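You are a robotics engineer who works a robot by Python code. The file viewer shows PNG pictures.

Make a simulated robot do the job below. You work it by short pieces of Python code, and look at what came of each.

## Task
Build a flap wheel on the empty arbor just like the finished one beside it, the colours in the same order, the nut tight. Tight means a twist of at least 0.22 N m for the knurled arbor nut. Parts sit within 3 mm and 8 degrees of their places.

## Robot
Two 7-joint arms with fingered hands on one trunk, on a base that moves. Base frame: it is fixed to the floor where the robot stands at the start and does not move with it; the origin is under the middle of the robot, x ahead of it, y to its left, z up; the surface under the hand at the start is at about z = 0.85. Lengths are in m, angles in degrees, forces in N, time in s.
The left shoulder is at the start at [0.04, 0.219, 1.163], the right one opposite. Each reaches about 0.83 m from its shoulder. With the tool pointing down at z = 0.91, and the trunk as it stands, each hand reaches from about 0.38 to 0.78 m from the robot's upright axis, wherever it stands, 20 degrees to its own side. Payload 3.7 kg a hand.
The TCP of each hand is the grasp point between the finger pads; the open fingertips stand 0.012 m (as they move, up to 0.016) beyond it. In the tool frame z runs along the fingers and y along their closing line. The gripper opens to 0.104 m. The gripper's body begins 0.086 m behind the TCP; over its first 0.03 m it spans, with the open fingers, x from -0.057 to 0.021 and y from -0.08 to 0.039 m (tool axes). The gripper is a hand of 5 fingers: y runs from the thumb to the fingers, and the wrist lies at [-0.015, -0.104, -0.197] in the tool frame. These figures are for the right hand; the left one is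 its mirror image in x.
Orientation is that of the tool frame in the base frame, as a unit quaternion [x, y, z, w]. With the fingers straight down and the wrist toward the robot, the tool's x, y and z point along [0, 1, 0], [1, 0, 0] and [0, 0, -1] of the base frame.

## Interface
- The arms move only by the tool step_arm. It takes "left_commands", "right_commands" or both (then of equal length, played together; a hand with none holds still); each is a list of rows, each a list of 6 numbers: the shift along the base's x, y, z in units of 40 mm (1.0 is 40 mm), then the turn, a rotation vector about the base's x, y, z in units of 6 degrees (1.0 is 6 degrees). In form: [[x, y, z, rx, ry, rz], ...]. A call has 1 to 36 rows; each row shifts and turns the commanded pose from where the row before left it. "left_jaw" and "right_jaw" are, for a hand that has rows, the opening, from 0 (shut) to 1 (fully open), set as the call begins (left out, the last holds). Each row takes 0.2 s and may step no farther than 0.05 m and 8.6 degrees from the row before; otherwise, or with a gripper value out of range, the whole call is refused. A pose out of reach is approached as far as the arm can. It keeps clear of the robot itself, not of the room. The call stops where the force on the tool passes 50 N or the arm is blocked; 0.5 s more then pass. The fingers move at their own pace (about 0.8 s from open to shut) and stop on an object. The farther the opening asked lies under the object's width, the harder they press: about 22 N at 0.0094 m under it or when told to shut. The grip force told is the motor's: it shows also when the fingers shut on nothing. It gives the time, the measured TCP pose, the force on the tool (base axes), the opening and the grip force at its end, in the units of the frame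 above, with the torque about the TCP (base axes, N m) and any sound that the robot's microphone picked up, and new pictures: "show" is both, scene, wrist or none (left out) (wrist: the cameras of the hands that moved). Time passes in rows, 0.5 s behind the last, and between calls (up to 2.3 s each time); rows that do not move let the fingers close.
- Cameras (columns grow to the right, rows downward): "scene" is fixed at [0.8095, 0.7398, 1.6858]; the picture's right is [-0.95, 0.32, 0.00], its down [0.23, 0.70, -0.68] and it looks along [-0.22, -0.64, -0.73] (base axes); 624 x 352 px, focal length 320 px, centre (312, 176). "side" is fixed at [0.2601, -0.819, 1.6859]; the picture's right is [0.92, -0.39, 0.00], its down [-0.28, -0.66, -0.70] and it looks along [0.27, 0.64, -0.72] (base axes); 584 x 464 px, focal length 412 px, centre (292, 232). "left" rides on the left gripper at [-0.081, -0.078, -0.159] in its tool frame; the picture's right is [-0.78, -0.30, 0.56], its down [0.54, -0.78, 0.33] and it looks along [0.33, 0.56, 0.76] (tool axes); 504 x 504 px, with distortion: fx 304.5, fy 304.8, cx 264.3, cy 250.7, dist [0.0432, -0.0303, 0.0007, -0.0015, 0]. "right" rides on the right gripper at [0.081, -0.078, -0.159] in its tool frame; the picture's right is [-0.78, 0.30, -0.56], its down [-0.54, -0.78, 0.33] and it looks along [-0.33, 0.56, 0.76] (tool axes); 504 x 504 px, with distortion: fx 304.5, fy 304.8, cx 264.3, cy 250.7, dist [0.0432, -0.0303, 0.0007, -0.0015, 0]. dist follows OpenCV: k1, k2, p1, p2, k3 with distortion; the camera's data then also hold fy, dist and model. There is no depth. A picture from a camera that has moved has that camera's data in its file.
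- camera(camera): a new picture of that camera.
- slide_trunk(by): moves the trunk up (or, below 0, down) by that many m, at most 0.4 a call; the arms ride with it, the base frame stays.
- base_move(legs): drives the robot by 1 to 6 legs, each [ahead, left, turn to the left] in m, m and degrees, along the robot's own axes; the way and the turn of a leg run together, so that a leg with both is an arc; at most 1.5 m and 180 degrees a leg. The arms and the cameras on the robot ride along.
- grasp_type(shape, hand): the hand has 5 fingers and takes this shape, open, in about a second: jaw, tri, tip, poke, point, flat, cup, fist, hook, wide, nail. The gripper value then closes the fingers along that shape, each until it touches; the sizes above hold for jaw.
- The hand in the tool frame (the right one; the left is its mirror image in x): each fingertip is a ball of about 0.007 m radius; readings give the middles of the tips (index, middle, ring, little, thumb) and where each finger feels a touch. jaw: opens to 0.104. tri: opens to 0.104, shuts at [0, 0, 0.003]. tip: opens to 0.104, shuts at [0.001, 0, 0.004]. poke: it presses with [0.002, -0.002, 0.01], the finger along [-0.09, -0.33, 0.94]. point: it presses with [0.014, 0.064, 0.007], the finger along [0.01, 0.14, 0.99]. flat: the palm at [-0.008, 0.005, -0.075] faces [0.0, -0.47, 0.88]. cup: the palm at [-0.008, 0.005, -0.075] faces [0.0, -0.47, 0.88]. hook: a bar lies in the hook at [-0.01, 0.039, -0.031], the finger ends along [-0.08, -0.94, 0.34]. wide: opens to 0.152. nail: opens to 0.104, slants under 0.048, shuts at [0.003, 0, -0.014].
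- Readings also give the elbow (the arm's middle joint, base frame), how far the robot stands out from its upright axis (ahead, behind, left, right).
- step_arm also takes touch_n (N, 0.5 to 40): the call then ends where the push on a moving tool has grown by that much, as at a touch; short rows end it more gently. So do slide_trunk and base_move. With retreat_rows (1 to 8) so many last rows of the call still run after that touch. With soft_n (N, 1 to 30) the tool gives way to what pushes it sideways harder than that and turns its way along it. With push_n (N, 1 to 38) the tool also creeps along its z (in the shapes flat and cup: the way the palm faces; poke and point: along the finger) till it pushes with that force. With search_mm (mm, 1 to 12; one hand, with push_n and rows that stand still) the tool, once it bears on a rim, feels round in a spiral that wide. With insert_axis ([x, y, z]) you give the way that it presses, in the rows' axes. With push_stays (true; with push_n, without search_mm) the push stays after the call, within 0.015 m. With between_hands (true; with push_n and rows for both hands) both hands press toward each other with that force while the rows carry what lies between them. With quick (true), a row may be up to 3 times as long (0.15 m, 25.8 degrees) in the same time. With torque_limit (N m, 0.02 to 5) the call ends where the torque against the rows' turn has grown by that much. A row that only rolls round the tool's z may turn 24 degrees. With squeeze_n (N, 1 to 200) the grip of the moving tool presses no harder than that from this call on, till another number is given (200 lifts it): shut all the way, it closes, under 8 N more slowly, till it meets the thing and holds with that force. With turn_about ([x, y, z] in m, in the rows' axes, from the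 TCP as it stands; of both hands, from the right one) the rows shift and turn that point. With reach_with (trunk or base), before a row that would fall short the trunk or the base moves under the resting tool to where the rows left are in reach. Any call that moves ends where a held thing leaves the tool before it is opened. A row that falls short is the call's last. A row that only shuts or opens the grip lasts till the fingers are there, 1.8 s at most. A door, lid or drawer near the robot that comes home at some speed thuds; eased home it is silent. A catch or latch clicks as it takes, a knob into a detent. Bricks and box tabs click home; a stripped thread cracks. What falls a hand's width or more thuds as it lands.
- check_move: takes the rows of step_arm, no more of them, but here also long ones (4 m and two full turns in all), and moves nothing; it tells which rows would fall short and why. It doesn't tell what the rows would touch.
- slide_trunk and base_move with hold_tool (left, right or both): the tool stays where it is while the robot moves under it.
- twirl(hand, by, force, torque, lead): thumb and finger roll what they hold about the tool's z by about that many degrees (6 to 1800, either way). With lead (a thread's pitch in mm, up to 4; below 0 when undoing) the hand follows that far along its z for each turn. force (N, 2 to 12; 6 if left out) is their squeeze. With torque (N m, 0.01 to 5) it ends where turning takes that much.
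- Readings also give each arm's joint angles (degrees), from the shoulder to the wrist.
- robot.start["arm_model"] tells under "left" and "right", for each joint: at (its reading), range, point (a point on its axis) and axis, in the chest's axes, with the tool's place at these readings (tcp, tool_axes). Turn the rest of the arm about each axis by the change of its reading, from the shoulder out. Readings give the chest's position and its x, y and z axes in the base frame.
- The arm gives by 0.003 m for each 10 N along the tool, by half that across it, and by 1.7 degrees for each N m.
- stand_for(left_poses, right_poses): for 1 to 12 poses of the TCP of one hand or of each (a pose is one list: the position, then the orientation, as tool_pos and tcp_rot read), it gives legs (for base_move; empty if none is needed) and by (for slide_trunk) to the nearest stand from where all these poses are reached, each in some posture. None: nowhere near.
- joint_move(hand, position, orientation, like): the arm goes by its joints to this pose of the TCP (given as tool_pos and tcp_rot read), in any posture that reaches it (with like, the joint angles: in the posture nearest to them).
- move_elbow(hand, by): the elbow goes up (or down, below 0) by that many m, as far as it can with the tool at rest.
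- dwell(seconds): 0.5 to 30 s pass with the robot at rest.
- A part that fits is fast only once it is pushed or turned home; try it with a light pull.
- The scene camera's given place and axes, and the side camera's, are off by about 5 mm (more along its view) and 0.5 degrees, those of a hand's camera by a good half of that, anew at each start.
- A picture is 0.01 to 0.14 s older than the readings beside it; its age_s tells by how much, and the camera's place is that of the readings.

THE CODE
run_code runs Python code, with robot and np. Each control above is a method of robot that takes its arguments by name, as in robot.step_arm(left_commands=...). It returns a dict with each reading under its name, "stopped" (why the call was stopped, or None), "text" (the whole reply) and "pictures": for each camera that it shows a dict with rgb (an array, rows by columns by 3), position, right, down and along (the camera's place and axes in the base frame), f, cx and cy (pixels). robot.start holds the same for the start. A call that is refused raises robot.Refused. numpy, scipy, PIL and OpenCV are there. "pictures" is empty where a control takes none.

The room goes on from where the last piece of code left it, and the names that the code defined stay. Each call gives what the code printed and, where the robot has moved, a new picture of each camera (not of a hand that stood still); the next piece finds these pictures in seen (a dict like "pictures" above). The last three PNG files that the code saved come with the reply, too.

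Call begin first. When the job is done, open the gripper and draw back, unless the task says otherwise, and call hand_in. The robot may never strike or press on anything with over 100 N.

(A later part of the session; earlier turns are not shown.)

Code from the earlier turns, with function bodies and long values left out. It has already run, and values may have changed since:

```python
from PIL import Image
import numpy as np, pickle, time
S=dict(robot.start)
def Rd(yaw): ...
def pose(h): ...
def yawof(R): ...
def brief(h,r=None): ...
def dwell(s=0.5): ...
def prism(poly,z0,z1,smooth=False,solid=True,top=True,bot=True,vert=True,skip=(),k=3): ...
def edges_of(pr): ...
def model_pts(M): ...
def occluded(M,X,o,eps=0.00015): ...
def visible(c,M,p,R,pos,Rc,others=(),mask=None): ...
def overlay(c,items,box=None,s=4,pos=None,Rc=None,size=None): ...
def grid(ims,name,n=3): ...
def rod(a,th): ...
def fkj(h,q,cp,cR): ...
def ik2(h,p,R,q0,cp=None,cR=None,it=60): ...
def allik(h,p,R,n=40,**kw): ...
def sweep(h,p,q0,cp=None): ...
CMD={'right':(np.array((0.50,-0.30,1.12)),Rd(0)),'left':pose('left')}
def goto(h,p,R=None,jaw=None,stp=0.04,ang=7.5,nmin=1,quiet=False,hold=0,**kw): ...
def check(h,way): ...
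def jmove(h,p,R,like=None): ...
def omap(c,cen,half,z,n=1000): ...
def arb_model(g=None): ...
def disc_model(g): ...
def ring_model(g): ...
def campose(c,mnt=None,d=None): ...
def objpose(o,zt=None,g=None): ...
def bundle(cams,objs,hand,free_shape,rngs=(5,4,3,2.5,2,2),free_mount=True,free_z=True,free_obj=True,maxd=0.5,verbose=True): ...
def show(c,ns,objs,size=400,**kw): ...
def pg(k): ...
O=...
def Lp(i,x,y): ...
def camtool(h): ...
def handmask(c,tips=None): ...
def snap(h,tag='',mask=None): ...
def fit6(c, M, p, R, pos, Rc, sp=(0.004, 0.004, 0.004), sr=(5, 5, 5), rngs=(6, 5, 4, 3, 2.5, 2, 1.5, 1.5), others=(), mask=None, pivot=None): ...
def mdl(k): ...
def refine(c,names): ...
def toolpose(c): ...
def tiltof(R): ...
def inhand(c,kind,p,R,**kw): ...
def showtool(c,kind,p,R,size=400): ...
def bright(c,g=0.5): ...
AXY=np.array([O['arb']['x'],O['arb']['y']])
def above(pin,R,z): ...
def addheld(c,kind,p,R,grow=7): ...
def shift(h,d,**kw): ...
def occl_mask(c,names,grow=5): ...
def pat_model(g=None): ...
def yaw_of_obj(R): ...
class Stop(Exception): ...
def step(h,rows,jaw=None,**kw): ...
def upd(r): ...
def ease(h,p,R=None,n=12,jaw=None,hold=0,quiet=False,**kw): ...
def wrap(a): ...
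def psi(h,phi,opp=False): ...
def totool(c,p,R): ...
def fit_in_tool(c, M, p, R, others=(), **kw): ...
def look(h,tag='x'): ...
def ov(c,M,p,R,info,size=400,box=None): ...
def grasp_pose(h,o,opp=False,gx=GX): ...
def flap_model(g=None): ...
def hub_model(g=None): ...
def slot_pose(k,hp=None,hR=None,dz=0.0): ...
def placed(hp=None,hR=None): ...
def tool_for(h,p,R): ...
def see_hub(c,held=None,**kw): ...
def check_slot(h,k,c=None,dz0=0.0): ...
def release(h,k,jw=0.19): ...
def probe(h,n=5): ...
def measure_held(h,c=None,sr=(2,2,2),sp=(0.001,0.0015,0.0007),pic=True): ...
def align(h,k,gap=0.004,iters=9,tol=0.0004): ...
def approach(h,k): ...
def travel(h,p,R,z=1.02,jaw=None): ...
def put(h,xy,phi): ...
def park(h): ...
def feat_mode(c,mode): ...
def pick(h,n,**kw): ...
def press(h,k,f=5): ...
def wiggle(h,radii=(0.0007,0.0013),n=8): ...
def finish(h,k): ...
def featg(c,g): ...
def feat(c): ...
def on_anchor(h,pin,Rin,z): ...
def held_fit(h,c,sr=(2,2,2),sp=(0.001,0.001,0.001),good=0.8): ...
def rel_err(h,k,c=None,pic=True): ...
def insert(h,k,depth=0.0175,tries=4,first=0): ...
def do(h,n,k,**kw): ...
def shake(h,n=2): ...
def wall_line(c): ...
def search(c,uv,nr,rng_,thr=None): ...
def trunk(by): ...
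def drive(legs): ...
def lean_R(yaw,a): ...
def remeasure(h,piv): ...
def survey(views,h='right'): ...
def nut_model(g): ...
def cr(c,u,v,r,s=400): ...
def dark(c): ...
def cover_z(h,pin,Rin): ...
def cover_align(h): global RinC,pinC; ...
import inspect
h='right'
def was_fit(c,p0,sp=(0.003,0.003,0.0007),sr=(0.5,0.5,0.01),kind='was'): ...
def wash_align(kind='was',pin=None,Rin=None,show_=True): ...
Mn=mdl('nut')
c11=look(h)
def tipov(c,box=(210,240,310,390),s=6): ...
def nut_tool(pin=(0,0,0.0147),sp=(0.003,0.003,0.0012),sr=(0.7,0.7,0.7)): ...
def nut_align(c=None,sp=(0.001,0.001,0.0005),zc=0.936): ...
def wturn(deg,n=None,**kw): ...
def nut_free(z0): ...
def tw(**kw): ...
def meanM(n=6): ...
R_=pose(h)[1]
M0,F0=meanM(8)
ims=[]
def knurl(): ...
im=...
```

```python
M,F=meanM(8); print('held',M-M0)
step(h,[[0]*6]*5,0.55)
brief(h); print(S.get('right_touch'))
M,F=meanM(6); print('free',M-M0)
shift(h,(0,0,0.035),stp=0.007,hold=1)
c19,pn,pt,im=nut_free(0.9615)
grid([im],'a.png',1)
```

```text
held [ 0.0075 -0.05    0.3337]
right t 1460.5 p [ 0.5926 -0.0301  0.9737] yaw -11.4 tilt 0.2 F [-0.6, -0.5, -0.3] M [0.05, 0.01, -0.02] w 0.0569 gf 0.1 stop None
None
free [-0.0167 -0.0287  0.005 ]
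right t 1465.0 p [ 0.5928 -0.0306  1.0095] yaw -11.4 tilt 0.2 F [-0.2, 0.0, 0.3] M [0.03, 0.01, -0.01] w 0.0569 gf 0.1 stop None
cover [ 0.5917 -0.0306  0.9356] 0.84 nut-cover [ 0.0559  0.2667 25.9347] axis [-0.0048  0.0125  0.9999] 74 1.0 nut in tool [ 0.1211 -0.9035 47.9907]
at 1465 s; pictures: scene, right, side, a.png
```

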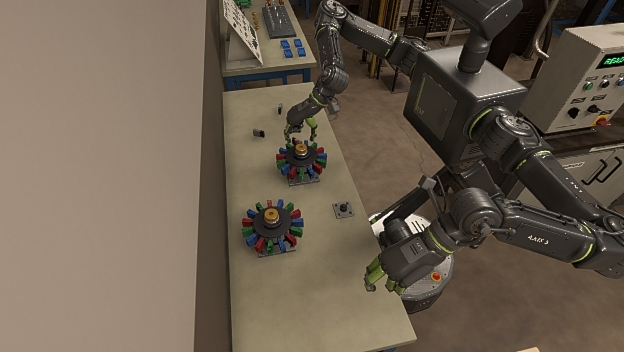

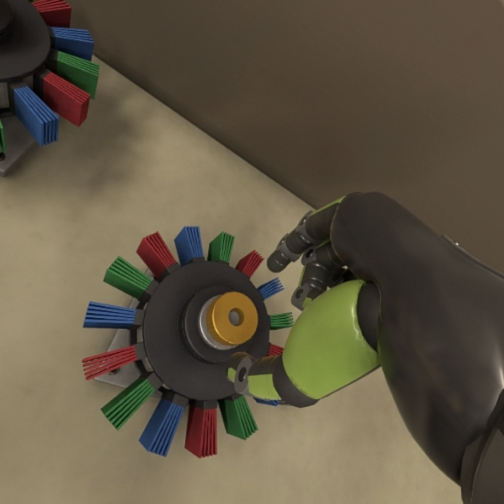

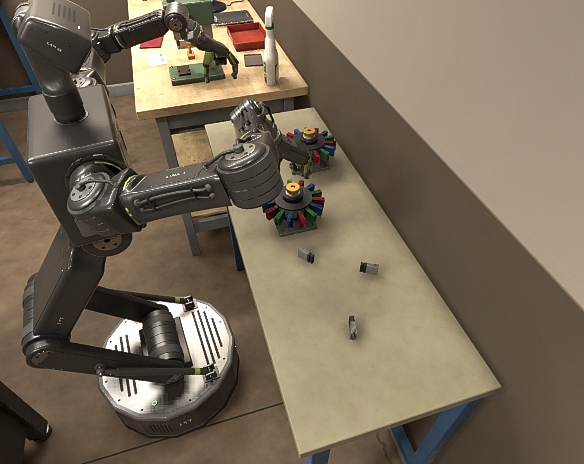

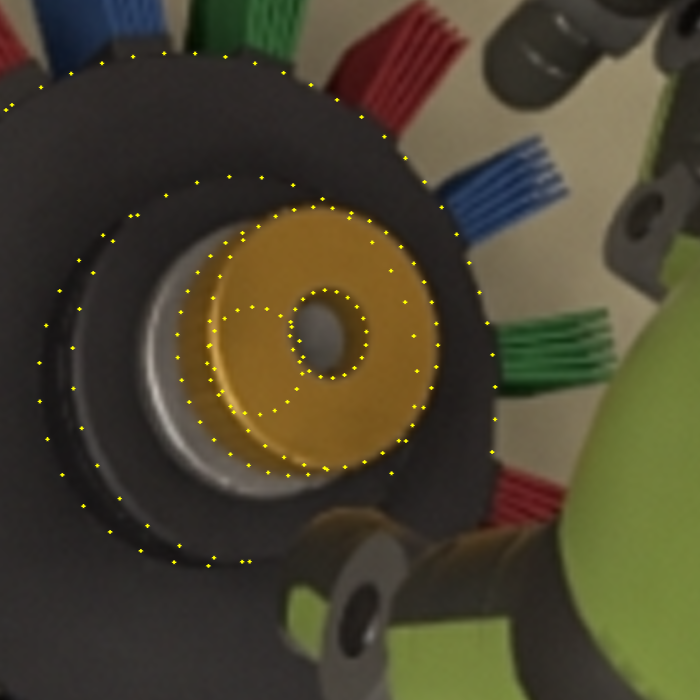

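```python
PXY=np.array([O['pat']['x'],O['pat']['y']])
rel_=c11['tp'][:2]-PXY
t=np.array([AXY[0]+rel_[0],AXY[1]+rel_[1],0.925])
r=check(h,[((t[0],t[1],1.03),Rd(35)),(t,Rd(35))]); print((r if isinstance(r,str) else r['text'])[:300])
travel(h,t,Rd(35),z=1.03,jaw=0.47)
c20=look(h)
box=(205,45,405,255)
def cr_(c,box,s=3.2): return Image.fromarray(c['rgb'][box[1]:box[3],box[0]:box[2]]).resize((int((box[2]-box[0])*s),int((box[3]-box[1])*s)),Image.BICUBIC)
grid([cr_(c11,box),cr_(c20,box)],'a.png',2)
pos,Rc=campose(c20)
print(fit6(c20,Mn,np.array([AXY[0],AXY[1],0.9613]),np.eye(3),pos,Rc,sp=(0.002,0.002,0.003),sr=(0.5,0.5,0.01))[0])
```

```text
every row is in reach
right fingertips at the last pose, as now bent (base frame): [[0.496, -0.097, 0.922], [0.468, -0.126, 0.972], [0.475, -0.141, 0.981], [0.481, -0.152, 0.987], [0.435, -0.137, 0.923]]
[ 0.5924 -0.0288  0.961 ]
at 1470 s; pictures: scene, right, side, a.png
```

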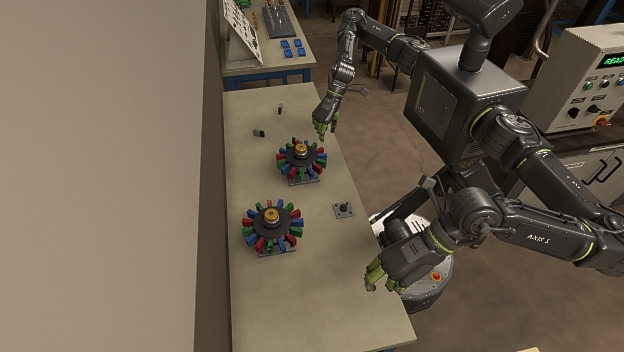

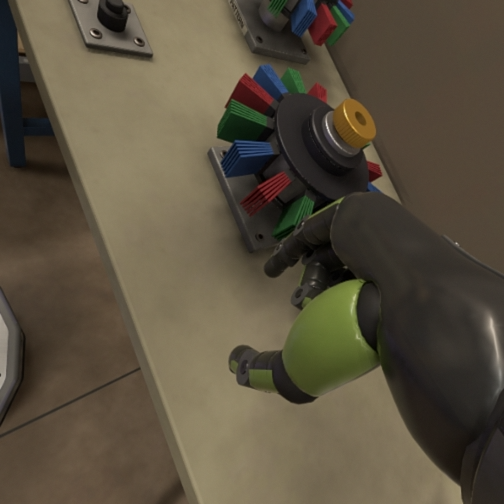

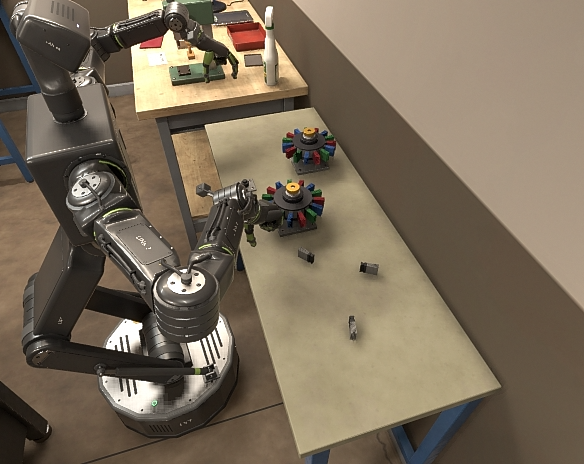

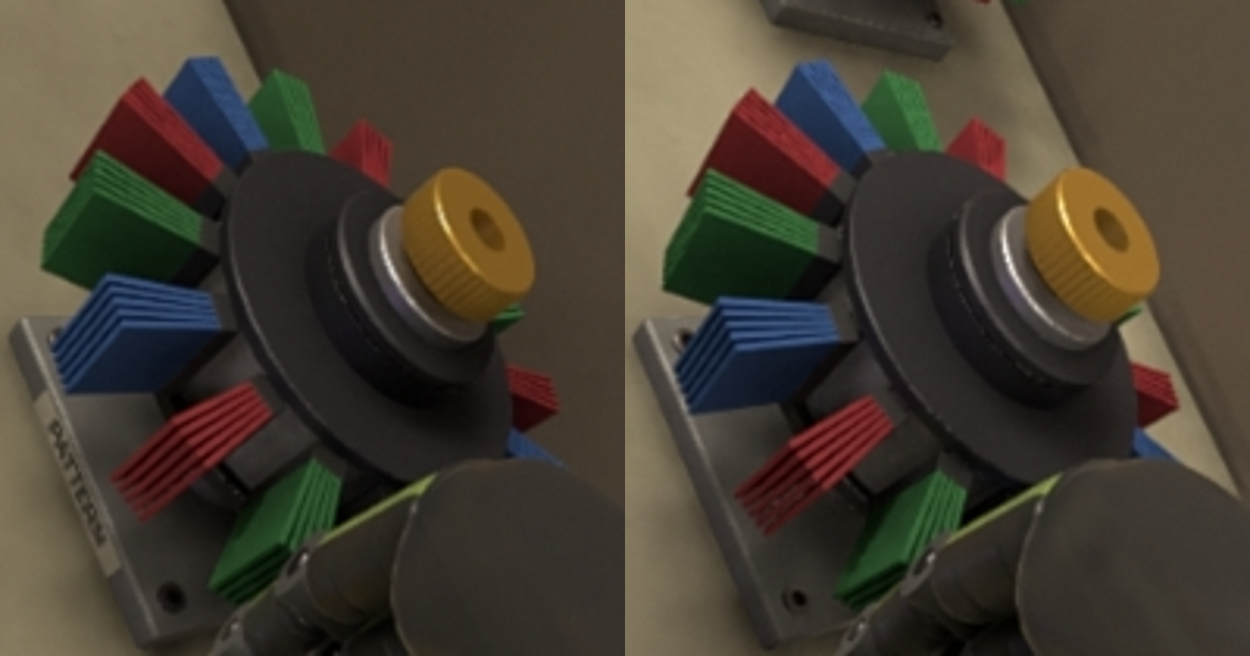

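```python
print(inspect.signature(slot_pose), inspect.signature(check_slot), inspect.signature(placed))
print(slot_pose(0))
print([(m['z0'],m['z1'],np.round(m['poly'],4).tolist()) for m in mdl('flap')])
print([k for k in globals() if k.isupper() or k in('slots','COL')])
VS=[]
for p,yw in [((0.53,-0.085,1.00),35),((0.60,-0.10,1.00),0),((0.66,-0.07,1.00),70),((0.55,0.05,1.00),-60)]:
    r=check(h,[((CMD[h][0][0],CMD[h][0][1],1.03),CMD[h][1]),((p[0],p[1],1.03),Rd(yw)),(p,Rd(yw))]); print((r if isinstance(r,str) else r['text']).split('\n')[0][:200])
```

```text
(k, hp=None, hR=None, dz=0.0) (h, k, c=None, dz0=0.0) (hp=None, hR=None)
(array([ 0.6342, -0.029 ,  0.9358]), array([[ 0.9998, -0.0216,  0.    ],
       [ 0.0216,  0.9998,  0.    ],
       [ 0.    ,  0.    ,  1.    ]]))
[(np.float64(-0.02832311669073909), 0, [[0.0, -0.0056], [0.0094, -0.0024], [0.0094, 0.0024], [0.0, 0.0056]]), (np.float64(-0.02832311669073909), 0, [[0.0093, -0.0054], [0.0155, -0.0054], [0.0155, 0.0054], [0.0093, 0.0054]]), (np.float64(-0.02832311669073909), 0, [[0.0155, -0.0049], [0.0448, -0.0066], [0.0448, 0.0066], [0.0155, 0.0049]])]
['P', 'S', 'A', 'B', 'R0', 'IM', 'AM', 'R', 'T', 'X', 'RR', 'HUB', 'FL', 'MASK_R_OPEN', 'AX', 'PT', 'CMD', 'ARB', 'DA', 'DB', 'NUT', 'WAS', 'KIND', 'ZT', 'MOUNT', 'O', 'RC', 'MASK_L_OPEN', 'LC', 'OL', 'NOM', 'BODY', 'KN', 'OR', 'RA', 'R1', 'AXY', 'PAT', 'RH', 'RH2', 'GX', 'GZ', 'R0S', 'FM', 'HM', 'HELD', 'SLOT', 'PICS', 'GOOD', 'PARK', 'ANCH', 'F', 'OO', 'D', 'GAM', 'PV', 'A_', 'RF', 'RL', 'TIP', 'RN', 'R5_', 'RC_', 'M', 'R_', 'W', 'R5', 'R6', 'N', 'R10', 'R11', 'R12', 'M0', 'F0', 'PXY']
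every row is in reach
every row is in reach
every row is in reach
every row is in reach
at 1470 s; pictures: scene, side
```

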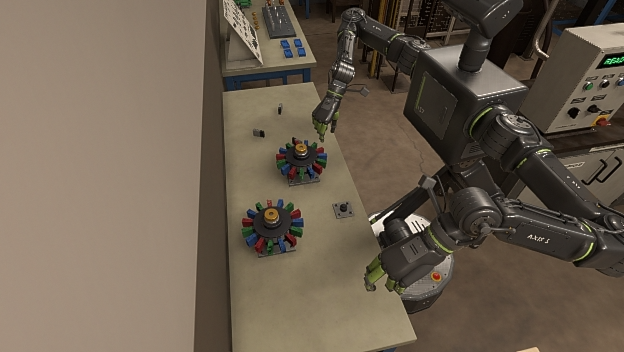

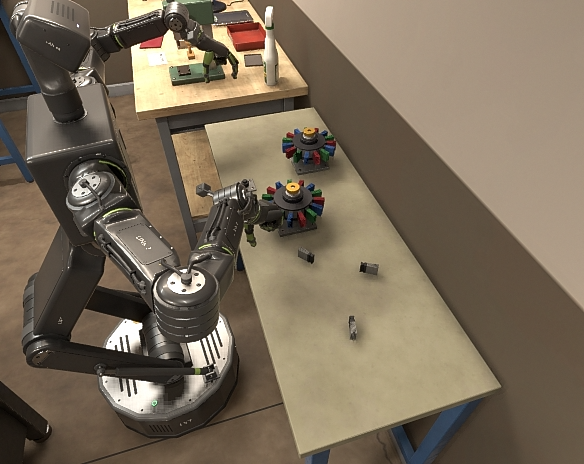

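```python
VS=[]
for yw in (35,100,-45):
    R=Rd(yw); p=np.array([AXY[0],AXY[1],0])-R@np.array([0.055,0.06,0]); p[2]=1.0
    travel(h,p,R,z=1.03); step(h,[[0]*6]*2)
    VS.append(look(h))
grid([Image.fromarray(c['rgb']) for c in VS],'a.png',3)
Mf=mdl('flap'); Mdb=mdl('db')
RES={k:[] for k in range(15)}
ims=[]
for c in VS:
    pos,Rc=campose(c)
    pn,Rn,i2=fit6(c,Mn,np.array([AXY[0],AXY[1],0.9614]),np.eye(3),pos,Rc,sp=(0.003,0.003,0.0005),sr=(0.3,0.3,0.01))
    d=pn-np.array([AXY[0],AXY[1],0.9614]); d[2]=0
    pos=pos-d
    occ=[(Mdb,np.array([AXY[0],AXY[1],0.936]),np.eye(3)),(Mn,np.array([AXY[0],AXY[1],0.9614]),np.eye(3))]
    items=[]
    for k in range(15):
        p0,R0_=slot_pose(k)
        oth=occ+[(Mf,)+tuple(slot_pose(j%15)) for j in (k-1,k+1)]
        try:
            p1,R1_,inf=fit6(c,Mf,p0,R0_,pos,Rc,sp=(0.0012,0.0012,0.0015),sr=(3,3,3),others=oth)
        except Exception as e:
            continue
        from scipy.spatial.transform import Rotation as Rot_
        rv=np.degrees(Rot_.from_matrix(R0_.T@R1_).as_rotvec())
        cen=np.array([0.025,0,-0.014])
        dp=R0_.T@((p1+R1_@cen)-(p0+R0_@cen))*1000
        if inf['n']>20: RES[k].append((inf['n'],inf['inl'],dp,rv))
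        items.append((Mf,p1,R1_))
    ims.append(overlay(c,items,pos=pos,Rc=Rc,size=600))
for k in RES:
    print(k,' | '.join(f"n{a} {b} d{np.round(dp,1)} r{np.round(rv,1)}" for a,b,dp,rv in RES[k]))
grid(ims,'b.png',3)
```

```text
0 n52 0.94 d[-0.7  1.  -1.7] r[1.4 4.3 0.1] | n71 0.9 d[-0.3  0.9 -1.7] r[ 1.5  4.3 -0.9] | n57 0.98 d[-0.1  0.9 -1.7] r[0.2 3.8 0.5]
1 n54 0.85 d[-1.4  0.6 -0.9] r[0.1 1.2 0.7] | n31 1.0 d[-1.6  0.2 -1.2] r[ 1.1  0.4 -1.8] | n62 0.97 d[ 0.1  0.6 -1.8] r[-0.2  3.7  0.6]
2 n53 0.98 d[-0.4  0.7 -1.3] r[-0.8  4.3  1. ] | n55 0.96 d[-0.7  0.2 -1.2] r[ 1.   1.9 -0.8] | n80 0.99 d[ 0.6  0.6 -1.7] r[-0.3  3.4  0.9]
3 n58 0.95 d[-0.3  0.1 -1.6] r[-1.1  4.3  0.9] | n52 0.94 d[-0.3 -0.1 -1.2] r[ 0.8  2.6 -0.3] | n102 0.91 d[ 0.6  0.3 -1.2] r[-0.4  3.8  0.1]
4 n60 0.95 d[-0.   0.3 -1.8] r[-0.8  3.8  1.1] | n53 0.96 d[-0.5  0.3 -0.6] r[-0.5  2.   0.9] | n120 0.92 d[ 0.7  0.5 -0.7] r[-0.6  3.8  1.2]
5 n77 0.97 d[-0.  -0.5 -2.5] r[-0.1  3.5  0.4] | n55 0.96 d[-0.7 -0.  -1.2] r[-0.5  2.5  0.9] | n97 0.88 d[ 0.4 -0.3 -0.9] r[-1.1  3.2  1. ]
6 n112 0.87 d[-0.4 -0.1 -1.4] r[0.2 4.3 0.6] | n57 0.88 d[-1.2  0.  -0.8] r[-0.3  1.2  1.5] | n125 0.87 d[ 0.  -0.3 -2. ] r[ 0.4  4.6 -0.2]
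7 n124 0.84 d[-0.1 -0.  -0.6] r[-0.3  5.4  0.1] | n66 0.94 d[-0.5 -0.6 -2. ] r[-0.5  4.9  0.8] | n108 0.93 d[-0.1 -1.4 -0.2] r[ 0.3  5.2 -0.2]
8 n96 0.78 d[-0.7 -1.3 -2.2] r[-5.   5.6  3.9] | n82 0.99 d[-0.8 -0.2 -1. ] r[-1.   4.8  1. ] | n84 0.98 d[-0.6 -1.  -1.1] r[ 0.3  4.  -1.3]
9 n124 0.88 d[-1.1  1.1 -2.4] r[ 5.7  4.5 -0.7] | n105 0.79 d[-0.8  0.6  0.6] r[-1.   4.6  0.3] | n65 0.97 d[-0.7 -0.2 -2.2] r[ 0.1  4.2 -0.6]
10 n124 0.91 d[-0.7 -0.  -1.3] r[0.8 4.6 0.3] | n125 0.78 d[-0.4  0.3 -1.2] r[ 0.8  5.3 -0.1] | n33 0.97 d[-0.7  0.2 -1.4] r[ 2.2  3.6 -1.6]
11 n106 0.86 d[-1.1  0.3 -2.4] r[ 0.7  4.9 -0.4] | n112 0.88 d[-0.6 -0.2 -2.1] r[-0.8  4.9  1.6] | n57 0.98 d[-1.   0.3 -2.1] r[ 0.9  5.3 -0.1]
12 n68 0.97 d[-1.1  0.7 -2.9] r[ 0.6  5.4 -0.6] | n124 0.81 d[-0.5  0.2 -1.9] r[ 0.   5.1 -0.2] | n55 0.91 d[-1.   0.4 -1.7] r[ 0.6  4.8 -0. ]
13 n36 1.0 d[-1.   0.5 -2.1] r[0.4 4.7 0.2] | n103 0.9 d[-0.2 -0.2 -0.9] r[-0.4  4.7 -0.3] | n53 0.96 d[-0.7  0.6 -1.5] r[-0.8  3.9  0.4]
14 n57 0.98 d[-0.9  0.7 -2.1] r[ 0.5  4.7 -0.4] | n89 0.94 d[-0.3  0.3 -2. ] r[ 0.   3.8 -1. ] | n57 0.93 d[-0.4  0.4 -1.5] r[-0.8  3.7 -0. ]
at 1491 s; pictures: scene, right, side, a.png, b.png
```

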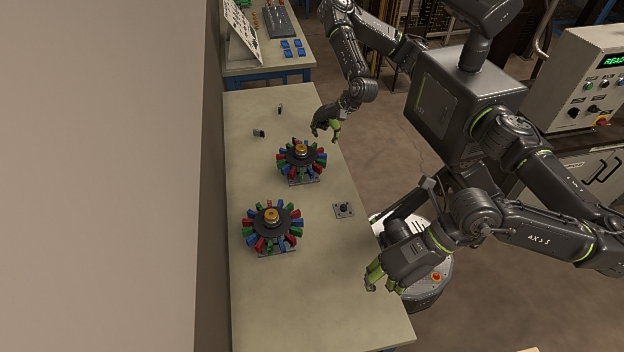

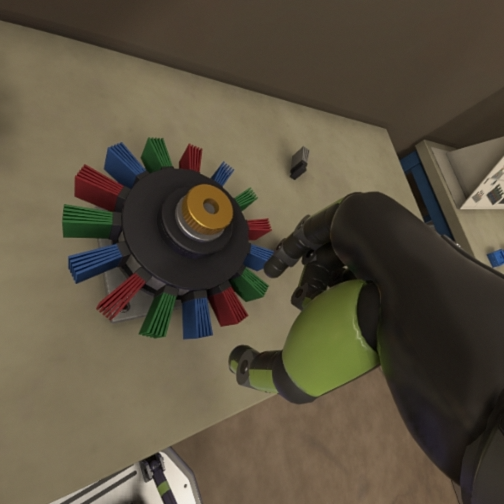

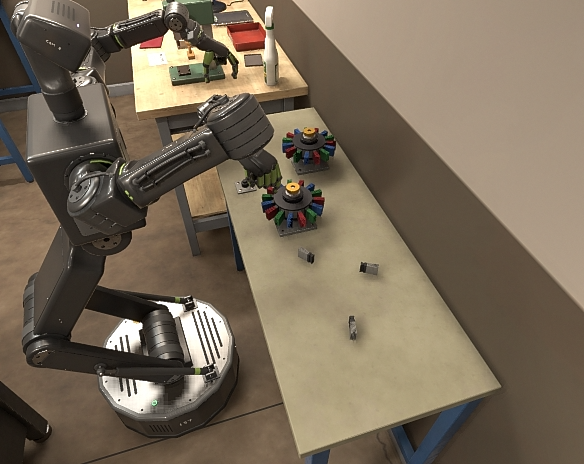

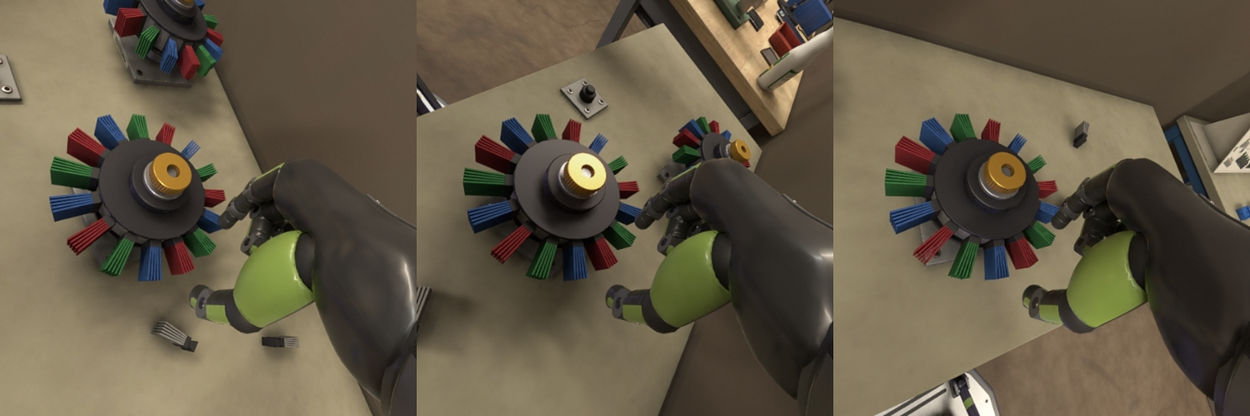

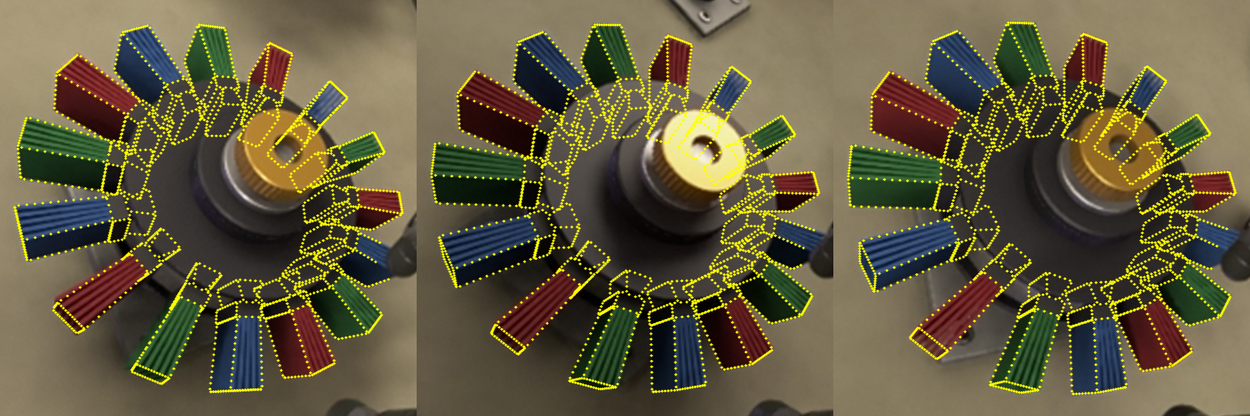

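```python
travel(h,(0.50,-0.30,1.09),Rd(0),z=1.09)
step(h,[[0]*6]*4,0.9)
step('left',[[0]*6]*4,0.9)
dwell(2)
brief('left'); brief('right')
a=robot.camera(camera='scene')['pictures']['scene']; b=robot.camera(camera='side')['pictures']['side']
grid([cr_(a,(225,85,385,275),4),cr_(b,(220,105,420,350),3.1)],'a.png',2)
```

```text
left t 1501.1 p [0.5572 0.4996 1.0598] yaw -0.2 tilt 0.2 F [-0.8, -0.3, 0.4] M [0.0, 0.03, 0.02] w 0.0945 gf 0.0 stop None
right t 1501.1 p [ 0.5021 -0.299   1.092 ] yaw -0.3 tilt 0.3 F [0.7, -0.6, 0.3] M [0.01, 0.02, 0.01] w 0.0948 gf 0.1 stop None
Traceback (most recent call last):
  File "code154", line 7, in <module>
    grid([cr_(a,(225,85,385,275),4),cr_(b,(220,105,420,350),3.1)],'a.png',2)
    ~~~~^^^^^^^^^^^^^^^^^^^^^^^^^^^^^^^^^^^^^^^^^^^^^^^^^^^^^^^^^^^^^^^^^^^^
ValueError: all the input array dimensions except for the concatenation axis must match exactly, but along dimension 0, the array at index 0 has size 760 and the array at index 1 has size 759
at 1501 s; pictures: scene, right, left, side
```

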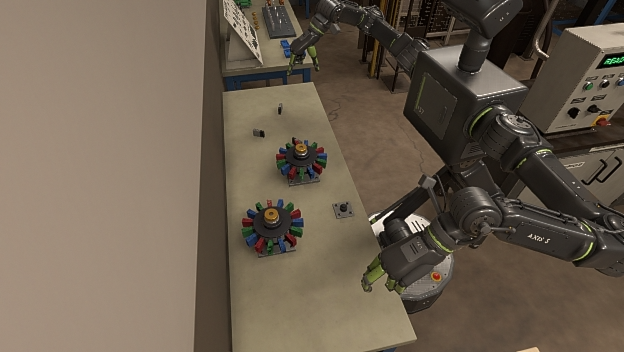

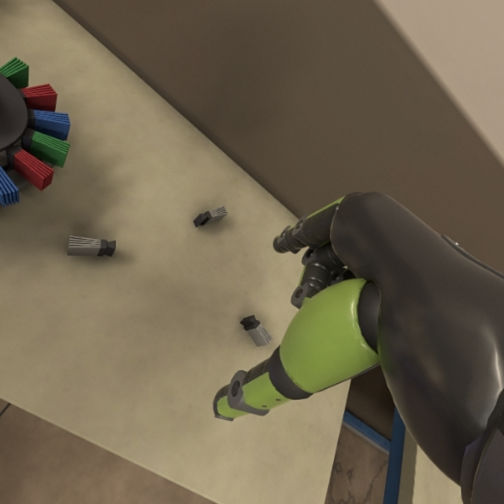

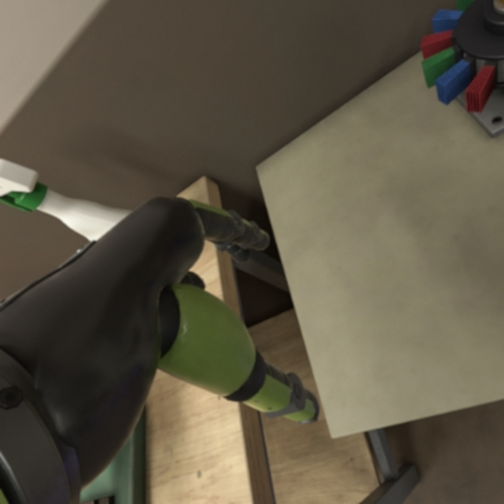

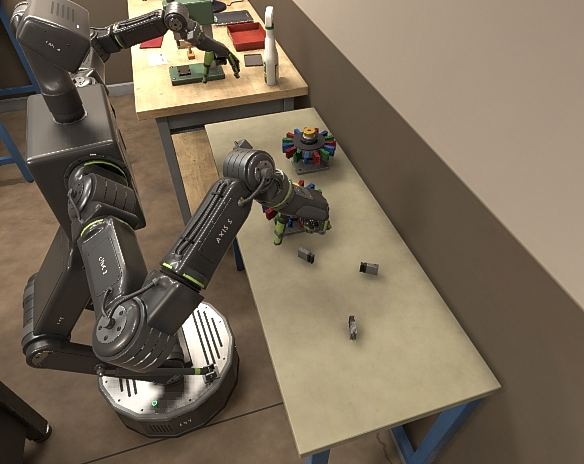

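```python
s0=robot.start['pictures']['scene']
grid([cr_(s0,(215,80,415,350),3),cr_(a,(215,80,415,350),3)],'a.png',2)
```

```text
at 1501 s; pictures: a.png
```

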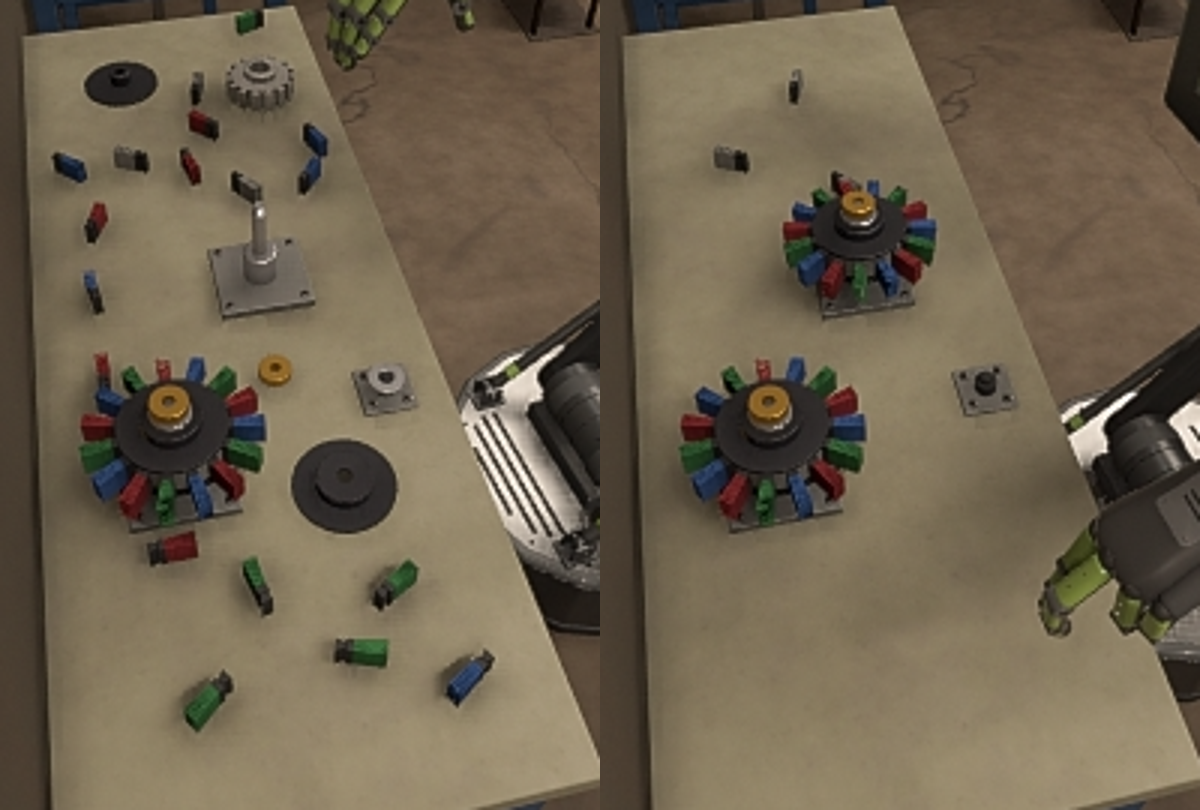

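Request:
hand_in()

```text
Handed in.
```

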